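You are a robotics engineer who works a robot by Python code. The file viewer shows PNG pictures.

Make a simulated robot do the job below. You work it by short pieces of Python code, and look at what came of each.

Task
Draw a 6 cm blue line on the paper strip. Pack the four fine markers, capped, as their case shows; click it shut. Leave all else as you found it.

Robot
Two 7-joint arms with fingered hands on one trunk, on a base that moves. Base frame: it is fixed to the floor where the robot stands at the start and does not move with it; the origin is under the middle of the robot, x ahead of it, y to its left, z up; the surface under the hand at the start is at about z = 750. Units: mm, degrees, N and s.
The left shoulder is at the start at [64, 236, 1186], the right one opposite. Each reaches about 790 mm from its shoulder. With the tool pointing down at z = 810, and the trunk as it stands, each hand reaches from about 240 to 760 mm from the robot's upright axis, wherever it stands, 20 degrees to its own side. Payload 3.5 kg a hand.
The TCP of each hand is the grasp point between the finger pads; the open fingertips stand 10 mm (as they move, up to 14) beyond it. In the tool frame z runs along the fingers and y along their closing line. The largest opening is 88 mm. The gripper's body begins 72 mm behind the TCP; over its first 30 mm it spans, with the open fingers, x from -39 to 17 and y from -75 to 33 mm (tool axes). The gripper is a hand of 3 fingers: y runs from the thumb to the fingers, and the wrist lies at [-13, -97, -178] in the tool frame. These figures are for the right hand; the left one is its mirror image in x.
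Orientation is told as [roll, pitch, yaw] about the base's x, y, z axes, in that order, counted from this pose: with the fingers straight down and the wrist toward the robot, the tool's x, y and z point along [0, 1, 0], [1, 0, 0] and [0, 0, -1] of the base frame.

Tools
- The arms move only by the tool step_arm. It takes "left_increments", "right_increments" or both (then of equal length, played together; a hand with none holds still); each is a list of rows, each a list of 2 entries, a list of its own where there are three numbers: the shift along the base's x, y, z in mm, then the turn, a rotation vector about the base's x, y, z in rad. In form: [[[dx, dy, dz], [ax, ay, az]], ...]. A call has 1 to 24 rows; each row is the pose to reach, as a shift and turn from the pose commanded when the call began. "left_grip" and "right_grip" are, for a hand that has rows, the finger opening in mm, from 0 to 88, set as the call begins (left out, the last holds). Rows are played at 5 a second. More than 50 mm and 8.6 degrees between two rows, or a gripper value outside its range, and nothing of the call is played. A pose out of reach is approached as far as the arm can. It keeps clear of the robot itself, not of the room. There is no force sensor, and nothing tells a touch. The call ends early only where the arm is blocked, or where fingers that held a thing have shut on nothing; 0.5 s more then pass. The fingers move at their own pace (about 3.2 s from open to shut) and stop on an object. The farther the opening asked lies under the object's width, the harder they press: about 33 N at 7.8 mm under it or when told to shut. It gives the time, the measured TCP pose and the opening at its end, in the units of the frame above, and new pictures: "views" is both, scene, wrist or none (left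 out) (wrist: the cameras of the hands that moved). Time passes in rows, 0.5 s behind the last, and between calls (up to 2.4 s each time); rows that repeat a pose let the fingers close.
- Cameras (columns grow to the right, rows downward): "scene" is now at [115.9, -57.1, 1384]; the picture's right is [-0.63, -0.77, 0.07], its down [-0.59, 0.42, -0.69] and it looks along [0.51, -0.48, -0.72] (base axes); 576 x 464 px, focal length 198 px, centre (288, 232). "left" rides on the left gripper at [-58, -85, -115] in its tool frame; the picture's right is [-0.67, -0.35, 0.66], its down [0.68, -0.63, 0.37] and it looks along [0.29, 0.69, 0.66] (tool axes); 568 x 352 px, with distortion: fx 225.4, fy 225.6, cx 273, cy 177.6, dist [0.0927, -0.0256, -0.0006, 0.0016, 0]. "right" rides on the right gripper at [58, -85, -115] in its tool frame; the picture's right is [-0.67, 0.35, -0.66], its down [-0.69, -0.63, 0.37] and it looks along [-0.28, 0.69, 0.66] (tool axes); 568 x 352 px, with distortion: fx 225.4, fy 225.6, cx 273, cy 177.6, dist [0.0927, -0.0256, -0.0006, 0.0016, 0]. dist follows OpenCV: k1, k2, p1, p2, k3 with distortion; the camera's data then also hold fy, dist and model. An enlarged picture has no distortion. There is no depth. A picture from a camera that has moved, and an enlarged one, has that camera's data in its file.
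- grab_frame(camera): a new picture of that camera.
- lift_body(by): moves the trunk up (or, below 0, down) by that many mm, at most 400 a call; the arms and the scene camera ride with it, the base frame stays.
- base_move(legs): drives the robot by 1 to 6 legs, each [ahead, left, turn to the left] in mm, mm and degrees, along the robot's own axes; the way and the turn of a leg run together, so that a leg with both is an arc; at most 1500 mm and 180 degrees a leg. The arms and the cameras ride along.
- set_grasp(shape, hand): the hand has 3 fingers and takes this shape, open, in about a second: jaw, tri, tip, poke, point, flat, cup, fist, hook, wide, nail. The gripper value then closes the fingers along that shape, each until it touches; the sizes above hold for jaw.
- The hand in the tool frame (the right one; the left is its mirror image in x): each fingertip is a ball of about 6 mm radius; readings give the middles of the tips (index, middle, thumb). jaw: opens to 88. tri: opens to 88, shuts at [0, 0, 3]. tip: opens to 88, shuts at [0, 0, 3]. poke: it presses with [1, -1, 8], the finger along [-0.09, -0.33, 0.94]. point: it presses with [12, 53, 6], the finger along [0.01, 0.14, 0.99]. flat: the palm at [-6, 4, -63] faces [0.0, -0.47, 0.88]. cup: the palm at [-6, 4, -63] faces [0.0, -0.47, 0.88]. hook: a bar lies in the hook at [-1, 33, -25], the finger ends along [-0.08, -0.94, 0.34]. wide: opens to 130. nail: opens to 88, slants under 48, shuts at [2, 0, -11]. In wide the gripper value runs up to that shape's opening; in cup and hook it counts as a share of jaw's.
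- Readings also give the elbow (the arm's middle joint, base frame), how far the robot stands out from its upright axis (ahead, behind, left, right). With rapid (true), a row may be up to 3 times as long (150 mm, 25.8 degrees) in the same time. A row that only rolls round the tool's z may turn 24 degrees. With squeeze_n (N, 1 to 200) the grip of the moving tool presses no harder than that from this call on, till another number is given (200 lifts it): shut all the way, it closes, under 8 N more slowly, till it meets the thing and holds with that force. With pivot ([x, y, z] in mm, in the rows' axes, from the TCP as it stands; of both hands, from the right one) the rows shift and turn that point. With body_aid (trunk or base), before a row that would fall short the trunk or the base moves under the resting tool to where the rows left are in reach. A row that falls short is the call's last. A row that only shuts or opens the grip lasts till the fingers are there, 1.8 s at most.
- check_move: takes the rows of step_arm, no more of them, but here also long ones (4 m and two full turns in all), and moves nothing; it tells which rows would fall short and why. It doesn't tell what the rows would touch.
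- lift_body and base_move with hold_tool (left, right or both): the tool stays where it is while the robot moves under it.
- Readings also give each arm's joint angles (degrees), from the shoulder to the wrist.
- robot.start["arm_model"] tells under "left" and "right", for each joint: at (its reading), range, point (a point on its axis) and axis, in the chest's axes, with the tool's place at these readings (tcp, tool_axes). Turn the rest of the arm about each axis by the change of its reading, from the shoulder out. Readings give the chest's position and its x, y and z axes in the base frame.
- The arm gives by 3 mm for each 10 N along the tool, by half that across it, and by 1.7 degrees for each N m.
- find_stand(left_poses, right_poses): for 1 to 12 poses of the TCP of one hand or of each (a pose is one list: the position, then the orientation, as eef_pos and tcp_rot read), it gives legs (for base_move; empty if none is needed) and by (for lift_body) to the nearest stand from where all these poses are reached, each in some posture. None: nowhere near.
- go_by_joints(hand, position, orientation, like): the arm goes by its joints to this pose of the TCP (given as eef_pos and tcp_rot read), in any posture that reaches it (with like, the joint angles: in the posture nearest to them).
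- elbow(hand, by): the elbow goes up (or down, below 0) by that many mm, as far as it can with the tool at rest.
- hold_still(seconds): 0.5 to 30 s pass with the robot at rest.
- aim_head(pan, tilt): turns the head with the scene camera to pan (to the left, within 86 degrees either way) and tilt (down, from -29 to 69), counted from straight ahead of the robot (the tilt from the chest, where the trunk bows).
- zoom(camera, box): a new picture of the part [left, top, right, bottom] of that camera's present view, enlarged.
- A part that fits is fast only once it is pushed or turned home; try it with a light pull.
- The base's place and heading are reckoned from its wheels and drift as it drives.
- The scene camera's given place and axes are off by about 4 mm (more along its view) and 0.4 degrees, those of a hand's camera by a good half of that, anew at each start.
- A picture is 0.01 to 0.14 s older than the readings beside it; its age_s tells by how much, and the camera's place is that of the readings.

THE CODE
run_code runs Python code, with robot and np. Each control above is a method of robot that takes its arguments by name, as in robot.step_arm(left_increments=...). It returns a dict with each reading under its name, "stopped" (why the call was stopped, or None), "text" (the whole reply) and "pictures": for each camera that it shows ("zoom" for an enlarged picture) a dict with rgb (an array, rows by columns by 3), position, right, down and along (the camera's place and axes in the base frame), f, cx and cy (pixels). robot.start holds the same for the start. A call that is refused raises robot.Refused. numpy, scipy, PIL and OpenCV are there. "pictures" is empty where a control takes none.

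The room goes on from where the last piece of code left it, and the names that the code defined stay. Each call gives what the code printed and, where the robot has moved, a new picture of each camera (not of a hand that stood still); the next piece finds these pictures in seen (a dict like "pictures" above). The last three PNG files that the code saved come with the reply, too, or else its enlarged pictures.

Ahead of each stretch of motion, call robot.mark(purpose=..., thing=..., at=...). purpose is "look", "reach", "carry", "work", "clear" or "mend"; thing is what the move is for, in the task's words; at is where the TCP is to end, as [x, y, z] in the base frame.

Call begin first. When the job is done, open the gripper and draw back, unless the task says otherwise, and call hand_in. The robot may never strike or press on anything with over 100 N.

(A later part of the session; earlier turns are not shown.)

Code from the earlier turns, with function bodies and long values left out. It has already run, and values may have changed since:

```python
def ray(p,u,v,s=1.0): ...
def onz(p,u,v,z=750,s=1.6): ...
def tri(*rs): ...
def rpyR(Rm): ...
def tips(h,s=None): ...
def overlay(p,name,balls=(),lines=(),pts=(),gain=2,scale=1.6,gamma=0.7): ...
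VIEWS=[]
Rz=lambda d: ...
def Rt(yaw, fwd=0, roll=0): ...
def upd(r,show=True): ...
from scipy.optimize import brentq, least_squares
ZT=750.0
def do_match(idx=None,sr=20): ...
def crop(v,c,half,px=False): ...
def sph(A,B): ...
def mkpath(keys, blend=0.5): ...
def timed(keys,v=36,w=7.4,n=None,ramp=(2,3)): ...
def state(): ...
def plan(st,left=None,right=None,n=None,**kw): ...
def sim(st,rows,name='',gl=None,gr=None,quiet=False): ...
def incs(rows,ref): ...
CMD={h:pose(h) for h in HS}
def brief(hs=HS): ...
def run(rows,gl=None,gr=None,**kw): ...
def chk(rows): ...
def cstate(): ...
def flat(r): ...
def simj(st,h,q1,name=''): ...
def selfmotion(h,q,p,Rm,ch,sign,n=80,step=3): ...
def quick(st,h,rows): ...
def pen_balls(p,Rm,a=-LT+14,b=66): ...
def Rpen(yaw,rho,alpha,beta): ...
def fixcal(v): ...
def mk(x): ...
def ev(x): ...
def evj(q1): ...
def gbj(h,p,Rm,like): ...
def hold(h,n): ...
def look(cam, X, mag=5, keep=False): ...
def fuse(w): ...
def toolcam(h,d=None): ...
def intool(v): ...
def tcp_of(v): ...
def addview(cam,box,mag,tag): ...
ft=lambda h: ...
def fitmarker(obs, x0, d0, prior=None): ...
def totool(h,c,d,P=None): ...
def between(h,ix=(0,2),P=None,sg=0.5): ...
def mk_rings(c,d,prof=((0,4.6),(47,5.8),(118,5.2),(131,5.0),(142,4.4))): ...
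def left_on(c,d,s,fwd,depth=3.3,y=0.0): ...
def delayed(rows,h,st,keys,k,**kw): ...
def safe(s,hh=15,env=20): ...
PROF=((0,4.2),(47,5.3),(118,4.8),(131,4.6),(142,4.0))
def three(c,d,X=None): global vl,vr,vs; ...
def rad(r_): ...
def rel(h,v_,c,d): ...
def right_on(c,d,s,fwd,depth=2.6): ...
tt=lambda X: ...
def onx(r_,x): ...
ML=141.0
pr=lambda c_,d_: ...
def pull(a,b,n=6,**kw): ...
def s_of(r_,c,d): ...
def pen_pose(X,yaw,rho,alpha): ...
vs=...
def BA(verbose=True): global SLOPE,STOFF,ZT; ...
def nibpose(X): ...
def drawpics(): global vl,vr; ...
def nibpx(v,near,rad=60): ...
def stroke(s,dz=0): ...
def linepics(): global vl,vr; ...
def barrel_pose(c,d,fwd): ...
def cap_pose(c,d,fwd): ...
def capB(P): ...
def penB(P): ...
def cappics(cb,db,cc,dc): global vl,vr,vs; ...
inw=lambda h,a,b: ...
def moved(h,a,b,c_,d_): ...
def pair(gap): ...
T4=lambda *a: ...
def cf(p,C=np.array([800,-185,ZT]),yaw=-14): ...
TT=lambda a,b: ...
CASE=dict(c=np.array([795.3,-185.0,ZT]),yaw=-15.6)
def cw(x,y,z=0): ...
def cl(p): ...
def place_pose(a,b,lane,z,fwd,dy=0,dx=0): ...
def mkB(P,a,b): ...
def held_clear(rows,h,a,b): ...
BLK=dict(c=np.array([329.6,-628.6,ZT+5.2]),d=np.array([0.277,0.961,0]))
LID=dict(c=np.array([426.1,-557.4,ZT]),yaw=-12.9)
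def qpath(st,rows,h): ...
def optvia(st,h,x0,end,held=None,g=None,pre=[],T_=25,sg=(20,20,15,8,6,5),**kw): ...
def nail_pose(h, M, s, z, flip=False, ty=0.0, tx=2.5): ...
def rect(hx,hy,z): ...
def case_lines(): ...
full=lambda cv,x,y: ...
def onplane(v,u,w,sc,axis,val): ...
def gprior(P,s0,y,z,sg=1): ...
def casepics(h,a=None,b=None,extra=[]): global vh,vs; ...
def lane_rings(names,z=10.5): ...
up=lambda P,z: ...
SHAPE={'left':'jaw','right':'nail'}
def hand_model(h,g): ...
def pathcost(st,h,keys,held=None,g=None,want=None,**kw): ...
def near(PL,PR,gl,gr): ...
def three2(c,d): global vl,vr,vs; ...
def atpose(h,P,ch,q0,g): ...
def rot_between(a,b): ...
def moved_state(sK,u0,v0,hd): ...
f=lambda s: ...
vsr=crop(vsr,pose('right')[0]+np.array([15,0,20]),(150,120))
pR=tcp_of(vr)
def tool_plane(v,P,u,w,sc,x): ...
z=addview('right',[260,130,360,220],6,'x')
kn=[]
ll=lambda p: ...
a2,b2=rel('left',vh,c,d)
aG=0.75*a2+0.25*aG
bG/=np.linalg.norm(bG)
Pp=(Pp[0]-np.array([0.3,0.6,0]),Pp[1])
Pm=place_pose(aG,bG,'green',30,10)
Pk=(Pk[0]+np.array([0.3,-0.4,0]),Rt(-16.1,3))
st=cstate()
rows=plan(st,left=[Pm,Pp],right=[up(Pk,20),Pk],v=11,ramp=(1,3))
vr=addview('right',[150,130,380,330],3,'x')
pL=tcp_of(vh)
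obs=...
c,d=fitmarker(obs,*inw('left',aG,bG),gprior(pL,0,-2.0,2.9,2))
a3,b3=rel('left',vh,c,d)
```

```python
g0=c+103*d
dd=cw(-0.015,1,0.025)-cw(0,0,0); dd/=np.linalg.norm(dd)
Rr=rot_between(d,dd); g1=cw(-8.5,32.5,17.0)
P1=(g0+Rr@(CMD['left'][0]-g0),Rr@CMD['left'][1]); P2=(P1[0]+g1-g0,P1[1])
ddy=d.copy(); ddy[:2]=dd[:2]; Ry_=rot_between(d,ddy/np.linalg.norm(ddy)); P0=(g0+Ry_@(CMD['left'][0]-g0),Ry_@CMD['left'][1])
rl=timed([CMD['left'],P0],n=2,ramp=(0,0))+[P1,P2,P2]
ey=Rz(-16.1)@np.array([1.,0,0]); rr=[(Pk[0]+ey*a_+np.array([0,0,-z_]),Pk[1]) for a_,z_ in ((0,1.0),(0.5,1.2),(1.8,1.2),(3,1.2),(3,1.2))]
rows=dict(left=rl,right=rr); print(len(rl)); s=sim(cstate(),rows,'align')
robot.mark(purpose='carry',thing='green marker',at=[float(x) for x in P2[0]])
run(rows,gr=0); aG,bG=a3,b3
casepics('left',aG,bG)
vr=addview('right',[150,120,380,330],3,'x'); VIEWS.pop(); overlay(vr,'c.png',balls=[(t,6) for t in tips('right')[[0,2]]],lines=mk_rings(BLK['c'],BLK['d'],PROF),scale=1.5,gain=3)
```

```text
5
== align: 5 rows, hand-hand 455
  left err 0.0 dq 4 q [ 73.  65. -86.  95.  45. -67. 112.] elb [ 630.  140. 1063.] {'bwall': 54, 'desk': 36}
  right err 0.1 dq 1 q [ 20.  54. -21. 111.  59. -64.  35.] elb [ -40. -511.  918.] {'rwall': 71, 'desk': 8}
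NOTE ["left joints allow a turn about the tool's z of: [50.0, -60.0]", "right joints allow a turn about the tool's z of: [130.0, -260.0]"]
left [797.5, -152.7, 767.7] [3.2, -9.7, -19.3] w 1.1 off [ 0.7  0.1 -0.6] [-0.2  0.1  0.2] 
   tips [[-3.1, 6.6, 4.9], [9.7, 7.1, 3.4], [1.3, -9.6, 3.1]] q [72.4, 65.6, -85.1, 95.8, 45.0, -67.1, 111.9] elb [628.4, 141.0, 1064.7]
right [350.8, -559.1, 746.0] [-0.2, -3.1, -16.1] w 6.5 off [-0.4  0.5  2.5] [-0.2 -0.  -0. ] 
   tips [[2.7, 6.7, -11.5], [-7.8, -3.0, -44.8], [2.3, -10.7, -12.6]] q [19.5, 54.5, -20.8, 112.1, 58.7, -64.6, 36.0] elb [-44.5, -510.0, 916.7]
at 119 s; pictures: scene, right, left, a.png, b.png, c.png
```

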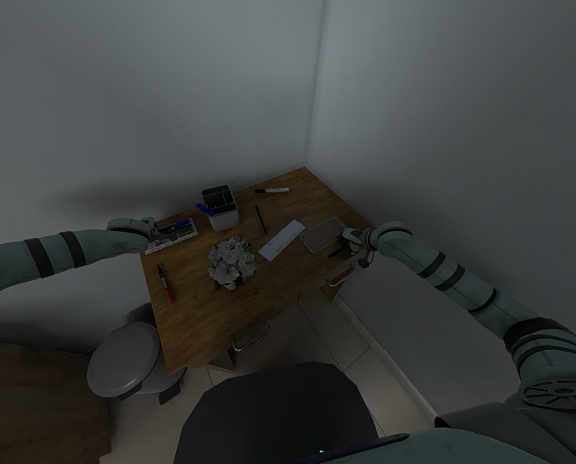

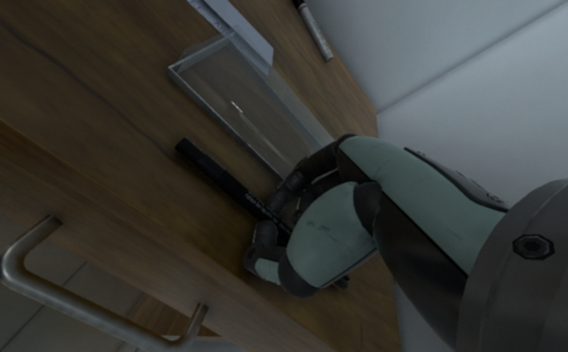

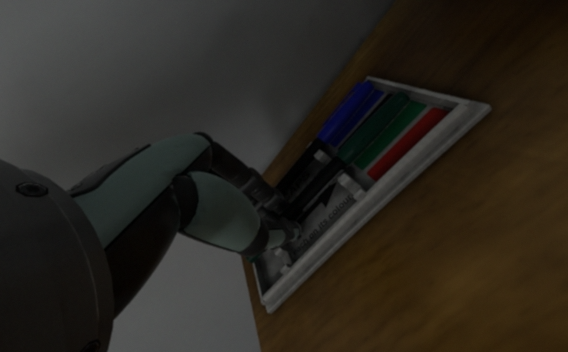

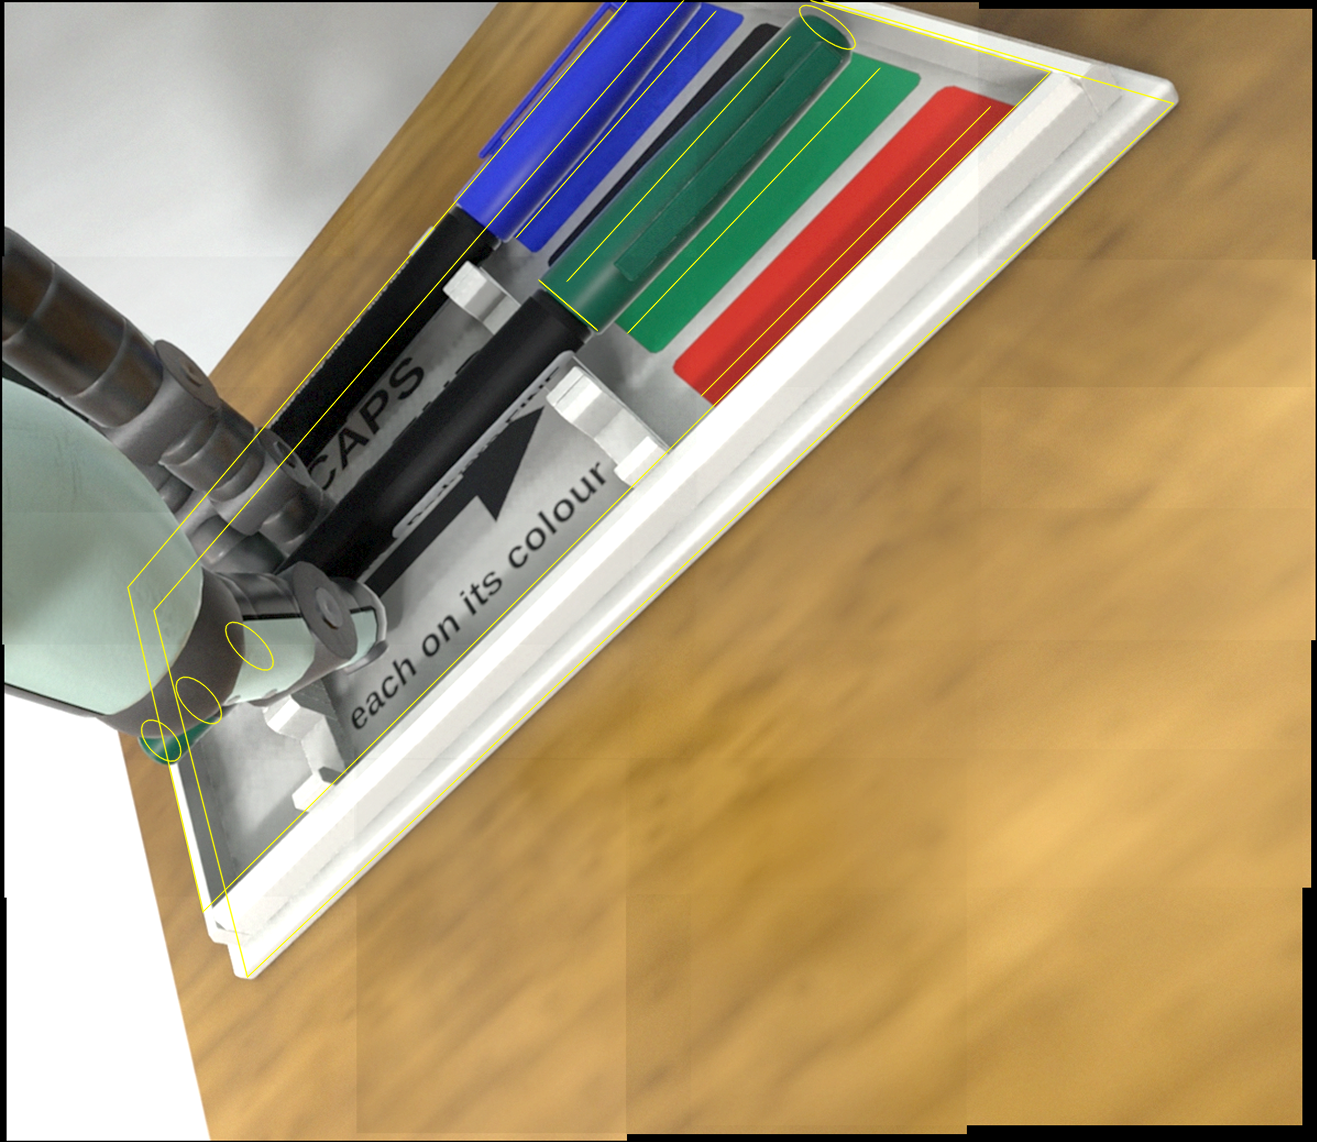

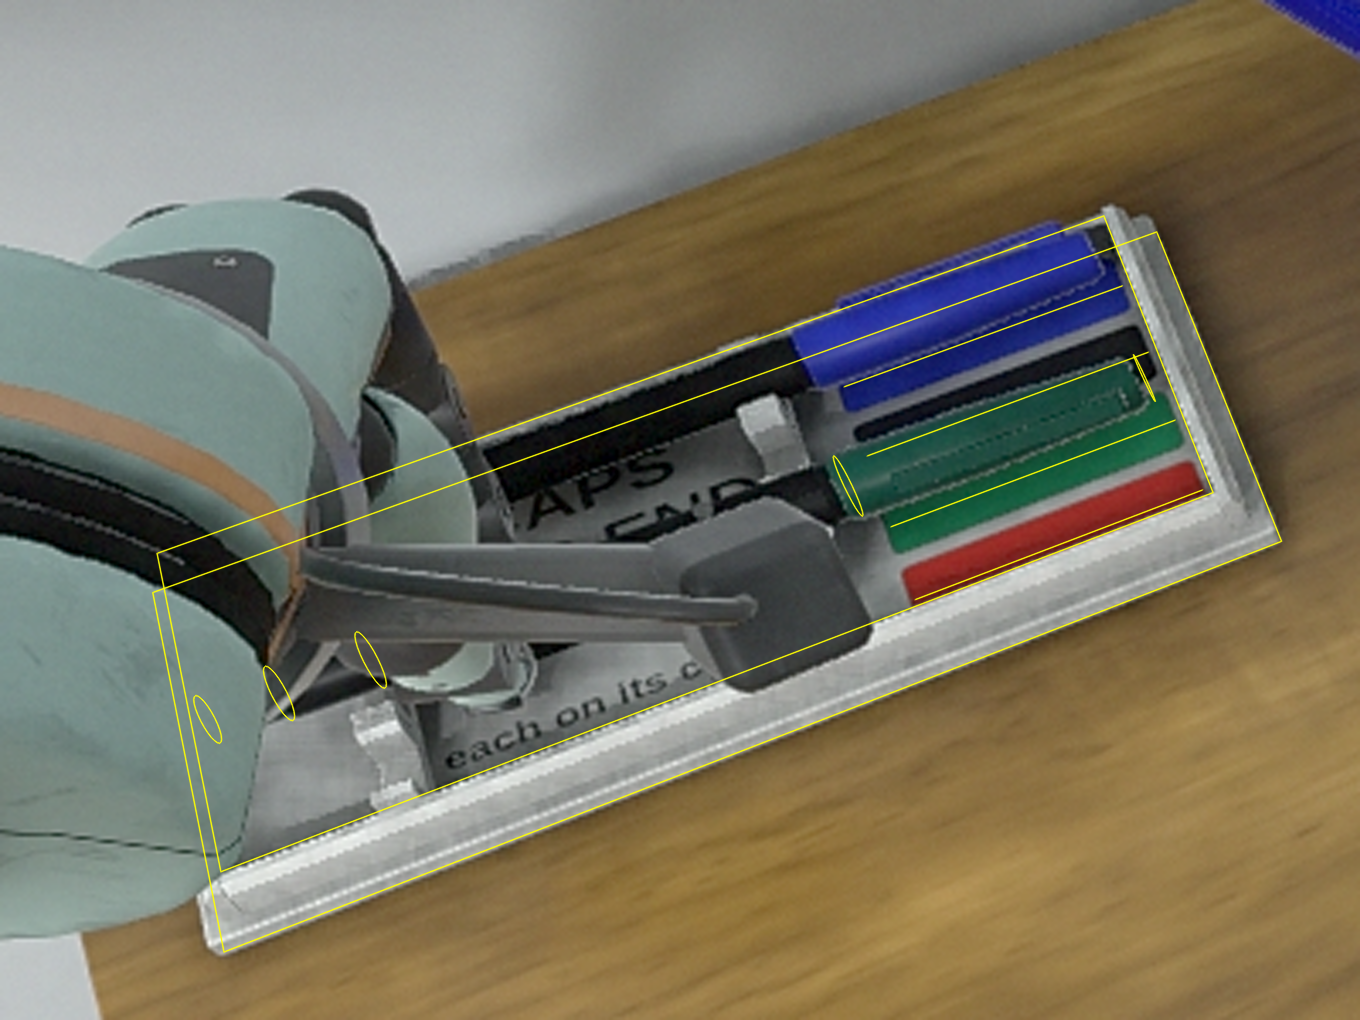

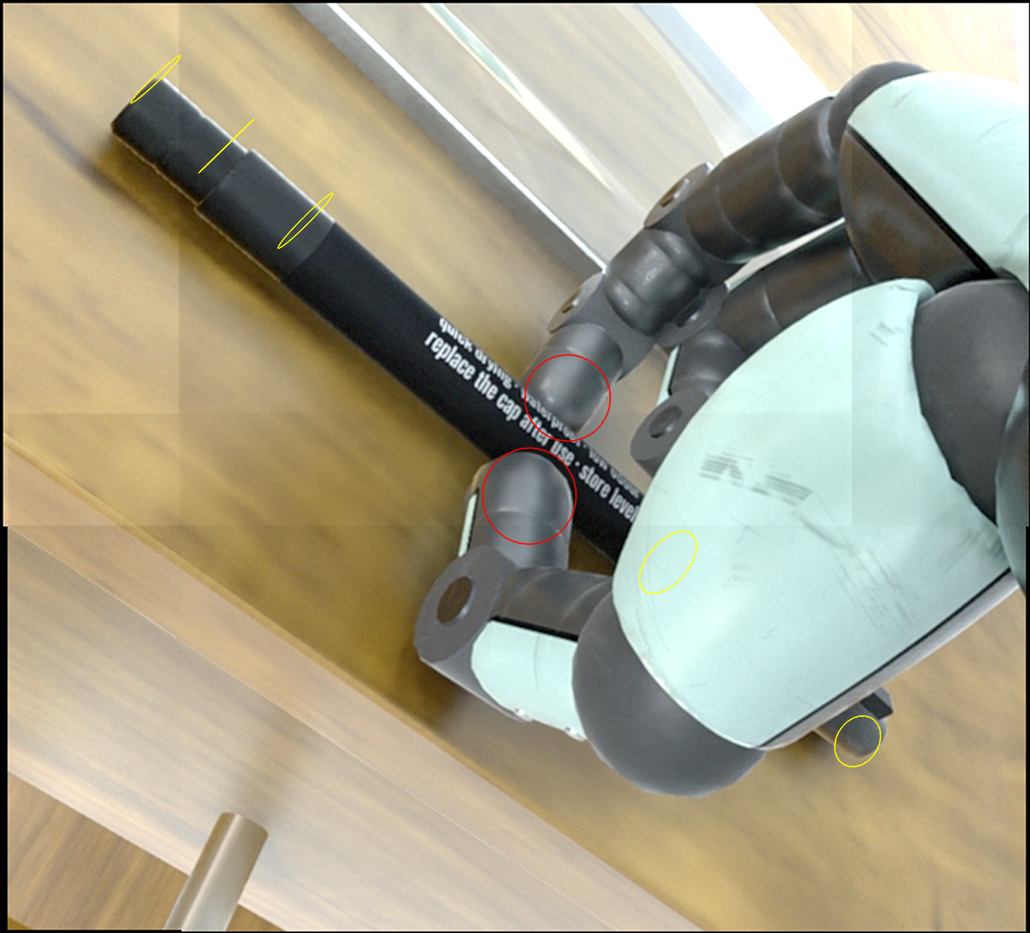

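```python
run(hold('left',2),gl=14)
casepics('left',extra=lane_rings(['green'],11.5))
vred=look('scene',np.array([645,-94,755.]),6); vred=crop(vred,np.array([645,-94,755.]),(130,160)); overlay(vred,'c.png',scale=3.4)
```

```text
NOTE ["left joints allow a turn about the tool's z of: [50.0, -60.0]"]
left [797.6, -152.6, 767.6] [3.2, -9.7, -19.3] w 14.2 off [ 0.8  0.2 -0.7] [-0.2  0.1  0.2] 
   tips [[-4.5, 12.5, 4.5], [9.8, 12.5, 2.5], [-0.3, -15.1, 2.7]] q [72.5, 65.5, -85.1, 95.8, 45.0, -67.1, 111.9] elb [628.4, 141.0, 1064.7]
at 120 s; pictures: scene, left, a.png, b.png, c.png
```

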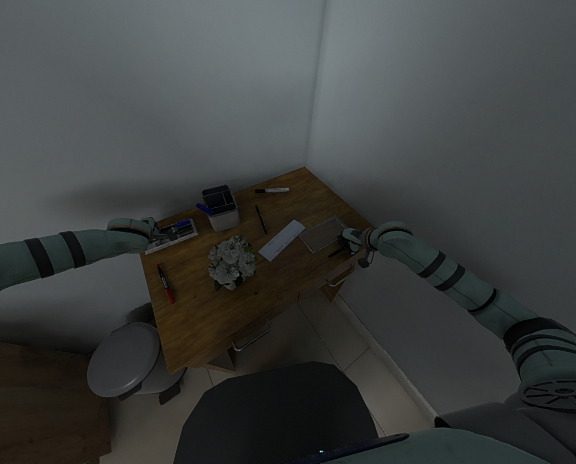

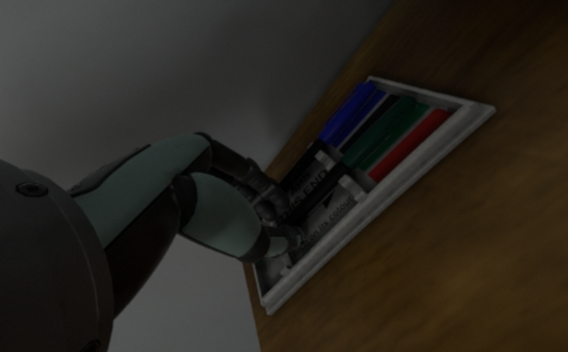

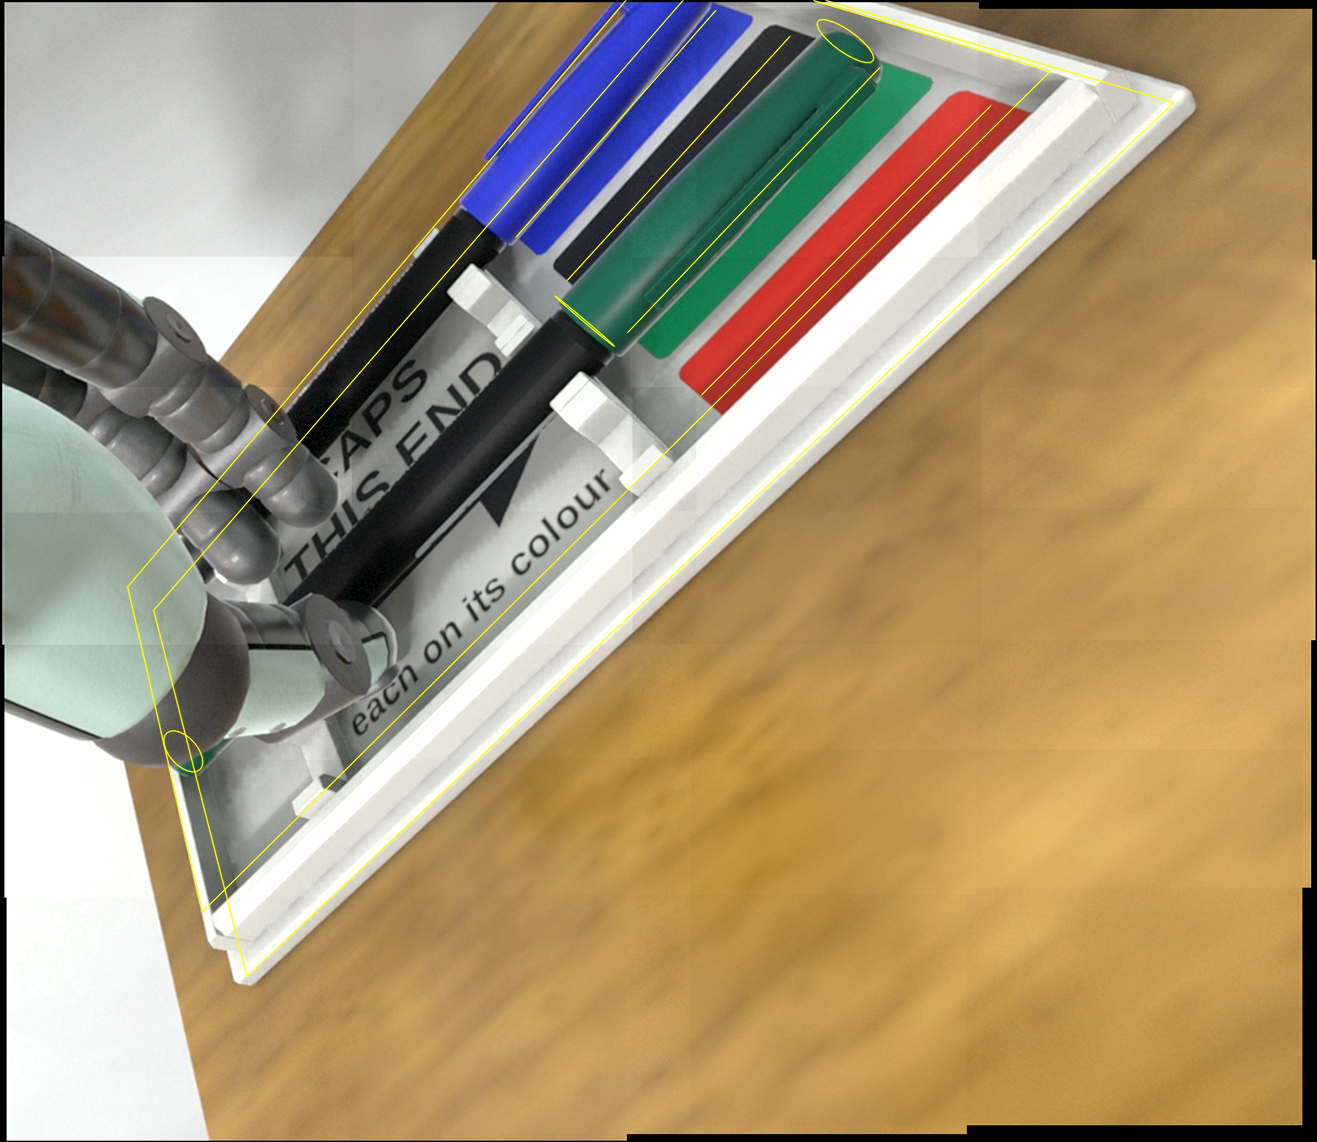

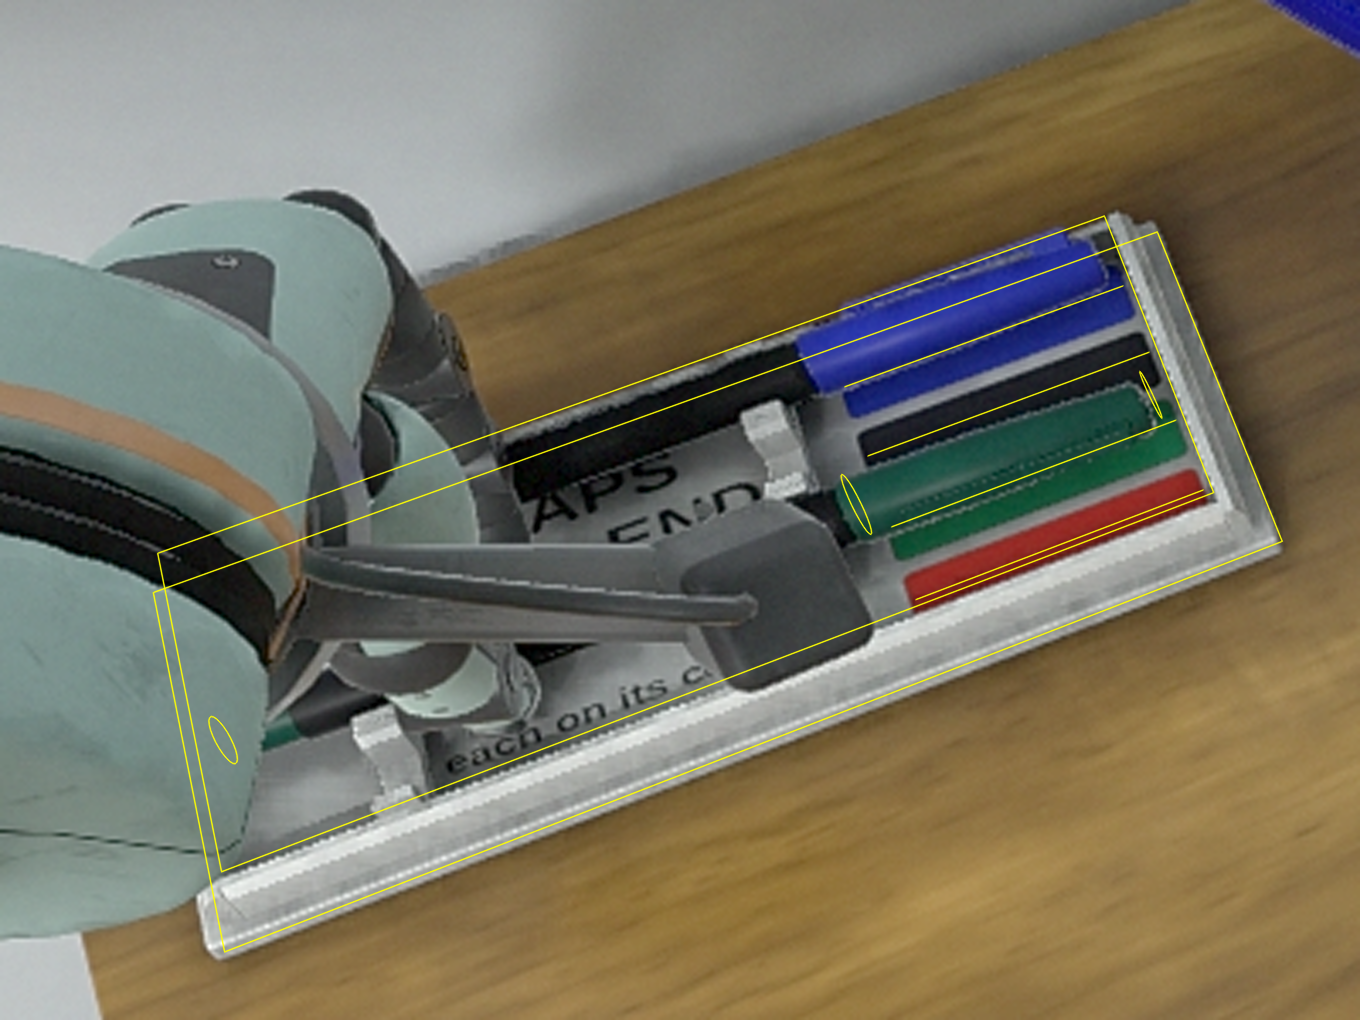

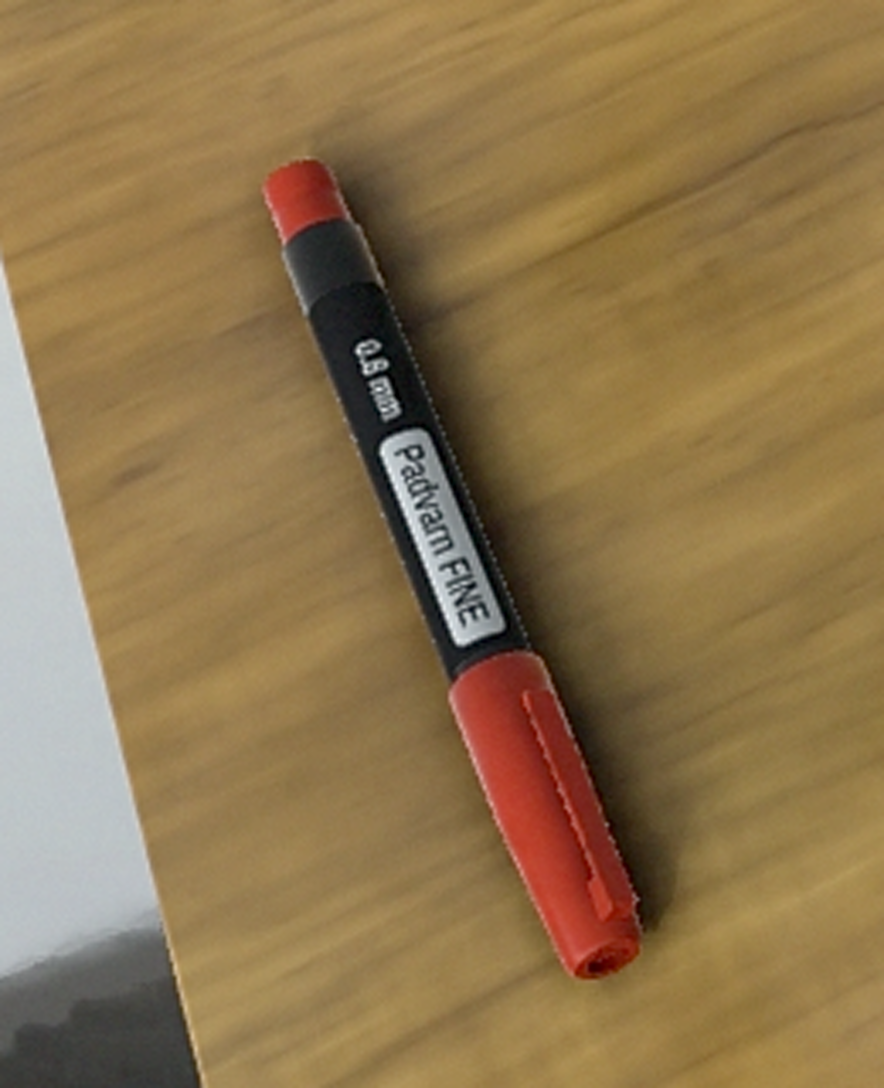

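```python
r0=onz(vred,608,958,ZT+5.4,3.4); r1_=onz(vred,298,180,ZT+4.7,3.4); r2_=onz(vred,497,682,ZT+5.4,3.4); print(r0,r1_,r2_,np.linalg.norm(r1_-r0))
dd=(r1_-r0); dd[2]=0; dd/=np.linalg.norm(dd); RED=dict(c=(r0+r1_)/2-ML/2*dd,d=dd)
st=cstate(); PL0=CMD['left']; PR0=CMD['right']
r1=dict(left=[up(PL0,z) for z in (6,18,32,42,46)],right=[up(PR0,z) for z in (7,15,23,31,38)])
s1=sim(st,r1,'lift')
Pr_=nail_pose('left',RED,76,744.6,flip=True,tx=2.0); print(Pr_[0],rpyR(Pr_[1]))
SHAPE['left']='nail'; s1['g']['left']=88; sim(s1,{'left':[s1['P']['left']]},'open')
rows=plan(s1,left=[(np.array([720,-115,815.]),Rt(-60,5)),up(Pr_,35)]); s2=sim(s1,rows,'to red',gl=22); print(qpath(s1,rows,'left').round())
s3=sim(s2,plan(s2,left=[Pr_]),'down')
aR=np.array([-78,-2,-11.8]); bR=np.array([1.,0,0])
rows3=plan(s3,left=[up(Pr_,45),(np.array([710,-125,805.]),Rt(-60,0)),place_pose(aR,bR,'red',48,0)]); s4=sim(s3,rows3,'carry'); held_clear(rows3,'left',aR,bR);print(qpath(s3,rows3,'left')[:,5].round())
SHAPE['left']='jaw'
```

```text
[575.5 -82.4 755.3] [ 714.6 -105.9  754.6] [621.1 -90.  755.3] 141.0943913723212
== lift: 5 rows, hand-hand 455
  left err 0.1 dq 2 q [ 77.  69. -84. 100.  51. -71. 110.] elb [ 631.  150. 1088.] {'bwall': 51, 'desk': 42}
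  right err 0.1 dq 1 q [ 22.  58. -19. 115.  64. -69.  39.] elb [ -40. -524.  936.] {'rwall': 59, 'desk': 15}
[652.5 -95.4 744.6] [  0.    0.  -99.6]
== open: 1 rows, hand-hand 455
  left err 0.0 dq 0 q [ 77.  69. -84. 100.  51. -71. 110.] elb [ 631.  150. 1088.] {'bwall': 36, 'desk': 73}
== to red: 14 rows, hand-hand 456
  left err 0.2 dq 33 q [  81.   84. -101.  109.  127.  -25.  -43.] elb [ 610.  216. 1131.] {'bwall': 44, 'desk': 43}
[[  76.   70.  -84.  101.   51.  -68.  107.]
 [  76.   73.  -85.  104.   49.  -64.  103.]
 [  76.   76.  -85.  107.   48.  -56.   96.]
 [  75.   79.  -86.  109.   47.  -48.   88.]
 [  76.   82.  -88.  110.   48.  -41.   79.]
 [  77.   84.  -91.  111.   50.  -33.   69.]
 [  79.   85.  -95.  111.   54.  -26.   57.]
 [  84.   86. -101.  111.   62.  -20.   42.]
 [  91.   85. -111.  111.   75.  -13.   23.]
 [  96.   84. -119.  110.  102.  -10.  -10.]
 [  88.   85. -109.  109.  116.  -16.  -28.]
 [  83.   85. -104.  109.  122.  -21.  -37.]
 [  81.   85. -102.  109.  125.  -24.  -41.]
 [  81.   84. -101.  109.  127.  -25.  -43.]]
== down: 3 rows, hand-hand 481
  left err 0.2 dq 2 q [  76.   81. -100.  105.  127.  -22.  -48.] elb [ 615.  207. 1109.] {'desk': 8}
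== carry: 15 rows, hand-hand 435
  left err 0.1 dq 34 q [ 87.  64. -98.  95.  63. -64. 112.] elb [ 636.  111. 1108.] {'holder': 72, 'bwall': 62, 'desk': 19}
  held {'plant': 93, 'holder': 57}
[-23. -23. -19. -13. -10. -19. -26. -32. -38. -45. -51. -56. -60. -63. -64.]
at 120 s; pictures: none, as the robot has not moved
```

```python
SHAPE['left']='nail'
KL=optvia(s1,'left',[[720,-115,815,-65,-5,-10]],[up(Pr_,35)],g=22,T_=20,want=dict(plant=45,holder=45,desk=40,bwall=30))
rows=plan(s1,left=KL); s2=sim(s1,rows,'to red',gl=22); print(qpath(s1,rows,'left')[:,5].round(), [round(P[0][2]) for P in rows['left']])
if safe(s2) and min(P[0][2] for P in rows['left'])>775 and chk(r1):
    robot.mark(purpose='clear',thing='green marker',at=[float(x) for x in r1['left'][-1][0]])
    run(r1)
    robot.mark(purpose='reach',thing='red marker',at=[float(x) for x in Pr_[0]])
    upd(robot.set_grasp(shape='nail',hand='left'),False)
    if chk(rows):
        run(rows,gl=22)
        vl=addview('left',[190,110,450,352],3,'prered left'); do_match([len(VIEWS)-1],10); BA(False)
        overlay(vl,'a.png',balls=[(t,6) for t in tips('left')[[0,2]]],lines=mk_rings(RED['c'],RED['d'],PROF),scale=1.5,gain=3.5)
        vs=look('scene',cw(0,0,15),6); vs=crop(vs,cw(0,0,15),(200,150)); overlay(vs,'b.png',lines=case_lines(),scale=3.4,gain=1.8)
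        vr=addview('right',[150,120,380,330],3,'x'); VIEWS.pop(); overlay(vr,'c.png',scale=1.5,gain=3)
```

```text
tries 331 cost 15.0 rows 14 dq 14 {'bwall': 43, 'desk': 43} 
 [[ 715. -131.  814.  -64.  -10.   -3.]]
== to red: 14 rows, hand-hand 456
  left err 0.1 dq 14 q [ 67.  85. -84. 109. 119. -31. -35.] elb [ 604.  231. 1107.] {'bwall': 43, 'desk': 43}
[-68. -64. -58. -52. -47. -43. -40. -38. -36. -34. -32. -31. -31. -31.] [814, 814, 814, 814, 814, 813, 811, 808, 803, 797, 790, 785, 781, 780]
every row is in reach
NOTE ["left joints allow a turn about the tool's z of: [40.0, -60.0]", "right joints allow a turn about the tool's z of: [130.0, -260.0]"]
left [797.0, -152.8, 814.8] [3.2, -9.7, -19.3] w 14.1 off [ 0.2 -0.   0.5] [-0.2  0.1  0.2] 
   tips [[-4.5, 12.5, 4.5], [9.8, 12.5, 2.5], [-0.3, -15.1, 2.7]] q [77.5, 69.8, -84.7, 100.7, 51.8, -70.3, 109.8] elb [628.8, 148.4, 1093.7]
right [351.0, -558.5, 783.0] [-0.1, -3.1, -16.1] w 4.1 off [-0.2  1.1  1.5] [-0.1 -0.1 -0. ] 
   tips [[3.1, 6.4, -10.3], [-7.2, -2.6, -48.2], [2.3, -10.7, -12.6]] q [21.3, 58.4, -18.9, 116.5, 63.9, -69.3, 40.1] elb [-44.4, -526.8, 939.5]
every row is in reach
NOTE ["left joints allow a turn about the tool's z of: [230.0, -10.0]"]
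left [653.8, -94.3, 780.2] [-0.1, 0.2, -99.3] w 21.8 off [1.3 1.1 0.6] [0.2 0.1 0.3] 
   tips [[-1.7, 17.5, -9.8], [7.6, -2.6, -39.4], [-0.8, -17.2, -10.9]] q [65.8, 85.1, -81.9, 108.9, 119.0, -32.1, -34.8] elb [598.8, 233.4, 1108.8]
ZT 749.81 +- 0.36 slope permille [0.3 0.1] stands {0: array([-1.5, -3. , -0.4])} rms 0.29 view noise rms 0.38 matches/view [337   0 732 125   0  47]
at 127 s; pictures: scene, right, left, a.png, b.png, c.png
```

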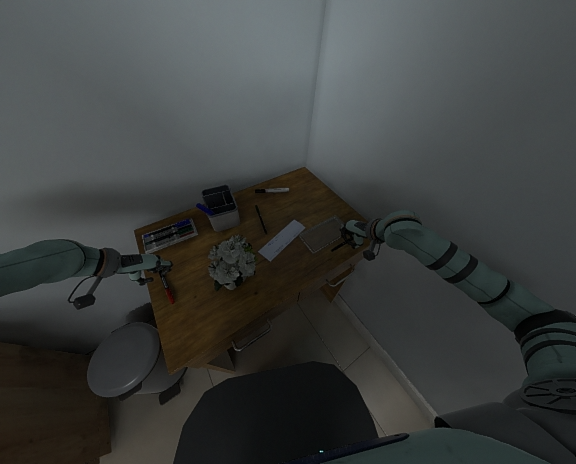

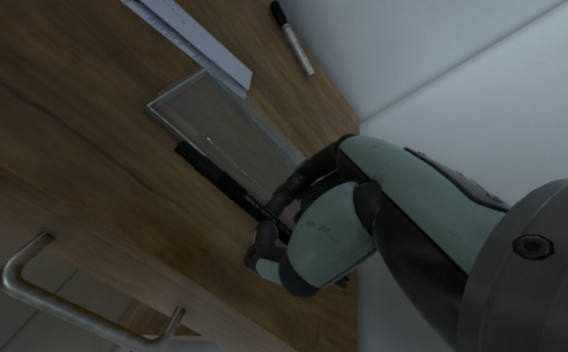

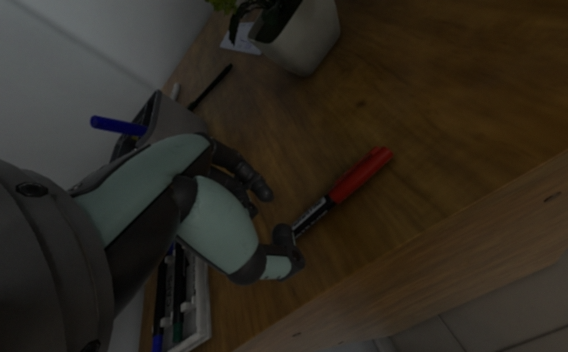

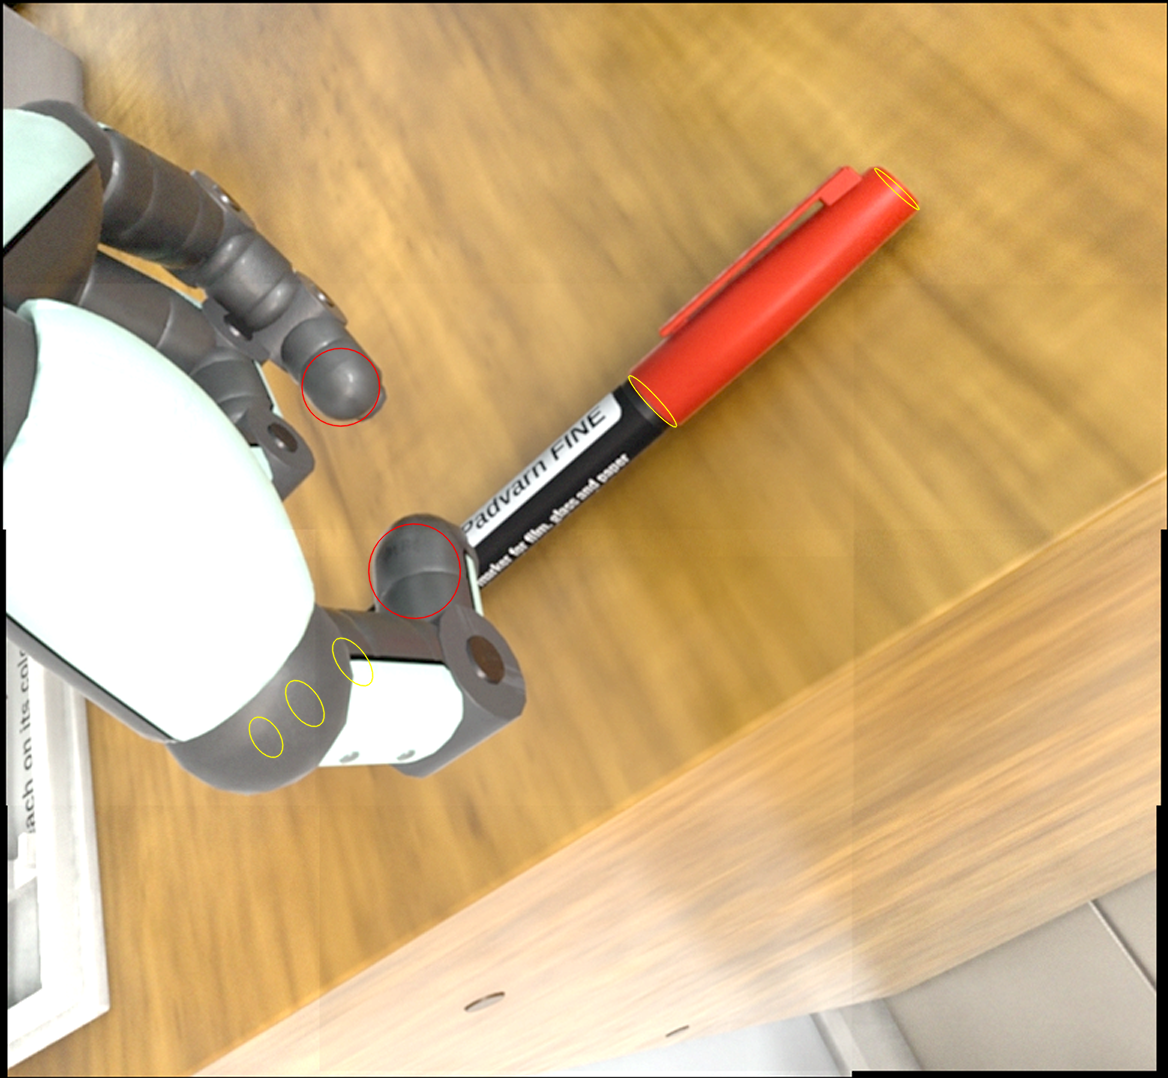

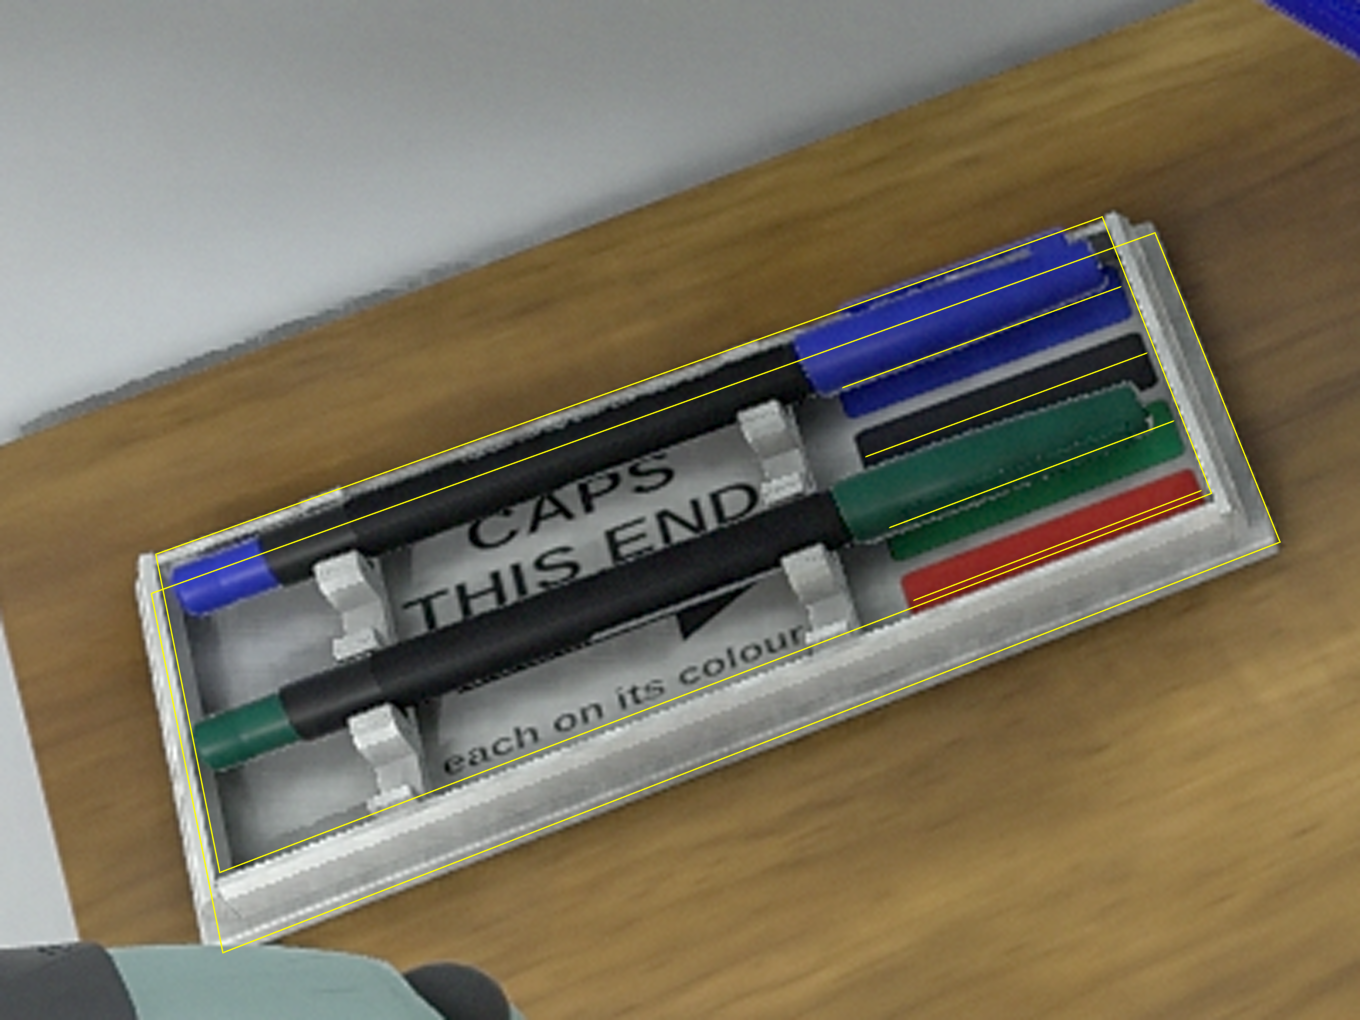

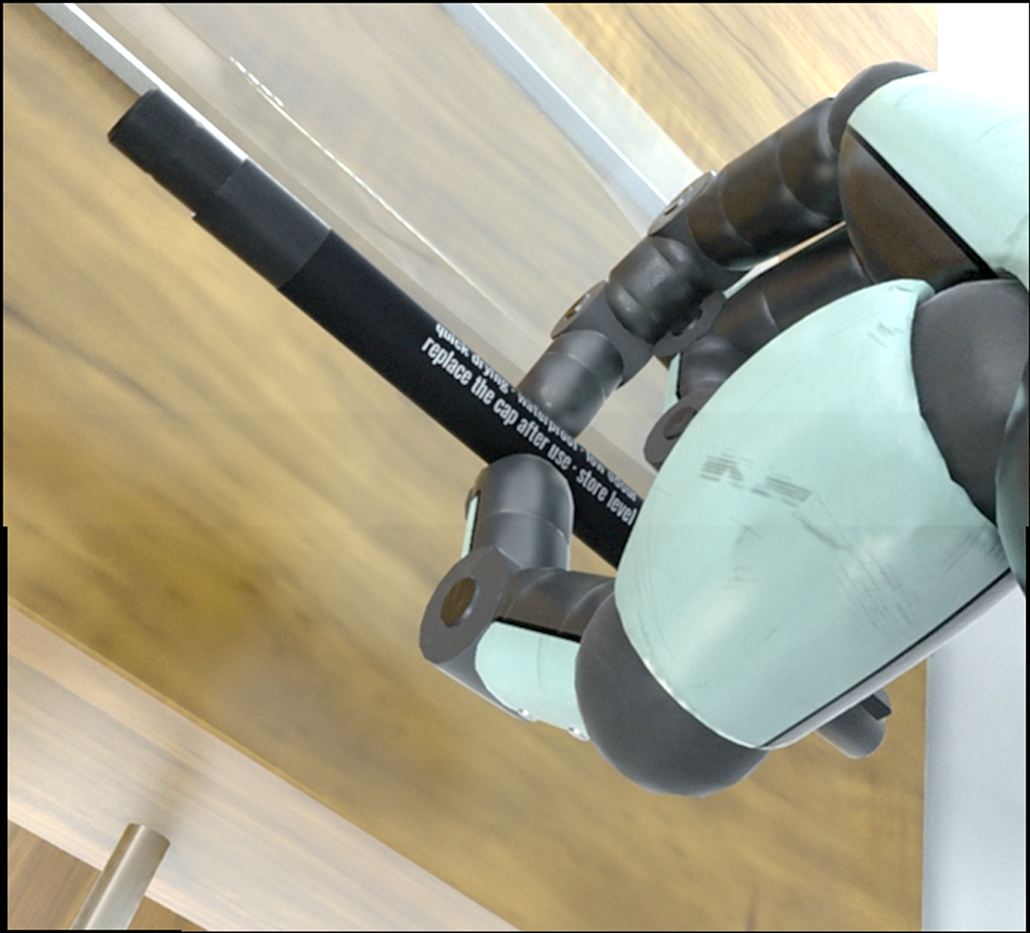

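```python
Pr_=nail_pose('left',RED,74,744.6,flip=True,tx=2.0,ty=-1.2); Pr_=(Pr_[0]-np.array([0.6,0.6,0]),Pr_[1])
rows=plan(cstate(),left=[Pr_],v=12,ramp=(1,3))
run(rows); run(hold('left',2),gl=0,squeeze_n=5)
vl=addview('left',[190,110,450,352],3,'x'); VIEWS.pop()
overlay(vl,'a.png',balls=[(t,6) for t in tips('left')[[0,2]]],lines=mk_rings(RED['c'],RED['d'],PROF),scale=1.5,gain=3)
# update the case pose from the scene picture
def fitcase(obs):
    def res(x):
        C=np.array([x[0],x[1],ZT]); Rm=Rz(x[2])
        return np.concatenate([np.cross(C+Rm@np.array(m,float)-o,e)/sg for (o,e),m,sg in obs])
    sol=least_squares(res,[*CASE['c'][:2],CASE['yaw']]); print('case moved',cl([sol.x[0],sol.x[1],ZT]),round(sol.x[2]-CASE['yaw'],2),'resid',np.abs(sol.fun).max().round(1)); return dict(c=np.array([sol.x[0],sol.x[1],ZT]),yaw=sol.x[2])
vs=look('scene',cw(0,0,15),6); vs=crop(vs,cw(0,0,15),(200,150)); overlay(vs,'b.png',scale=3.4,gain=1.8)
```

```text
NOTE ["left joints allow a turn about the tool's z of: [220.0, 0.0]"]
left [649.7, -96.0, 745.3] [-0.2, 0.2, -99.3] w 21.8 off [0.  0.8 0.7] [0.2 0.2 0.3] 
   tips [[-1.7, 17.5, -9.8], [7.6, -2.6, -39.4], [-0.8, -17.2, -10.9]] q [64.3, 81.4, -84.8, 105.8, 117.3, -27.9, -37.6] elb [605.0, 222.8, 1090.0]
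NOTE ["left joints allow a turn about the tool's z of: [220.0, 0.0]"]
left [649.7, -96.0, 745.4] [-0.2, 0.3, -99.3] w 5.3 off [0.  0.8 0.8] [0.3 0.1 0.3] 
   tips [[-2.9, 6.4, -11.4], [7.4, -3.3, -44.3], [-2.4, -10.8, -12.2]] q [64.4, 81.4, -84.8, 105.8, 117.2, -27.9, -37.6] elb [605.0, 222.8, 1090.0]
at 130 s; pictures: scene, left, a.png, b.png
```

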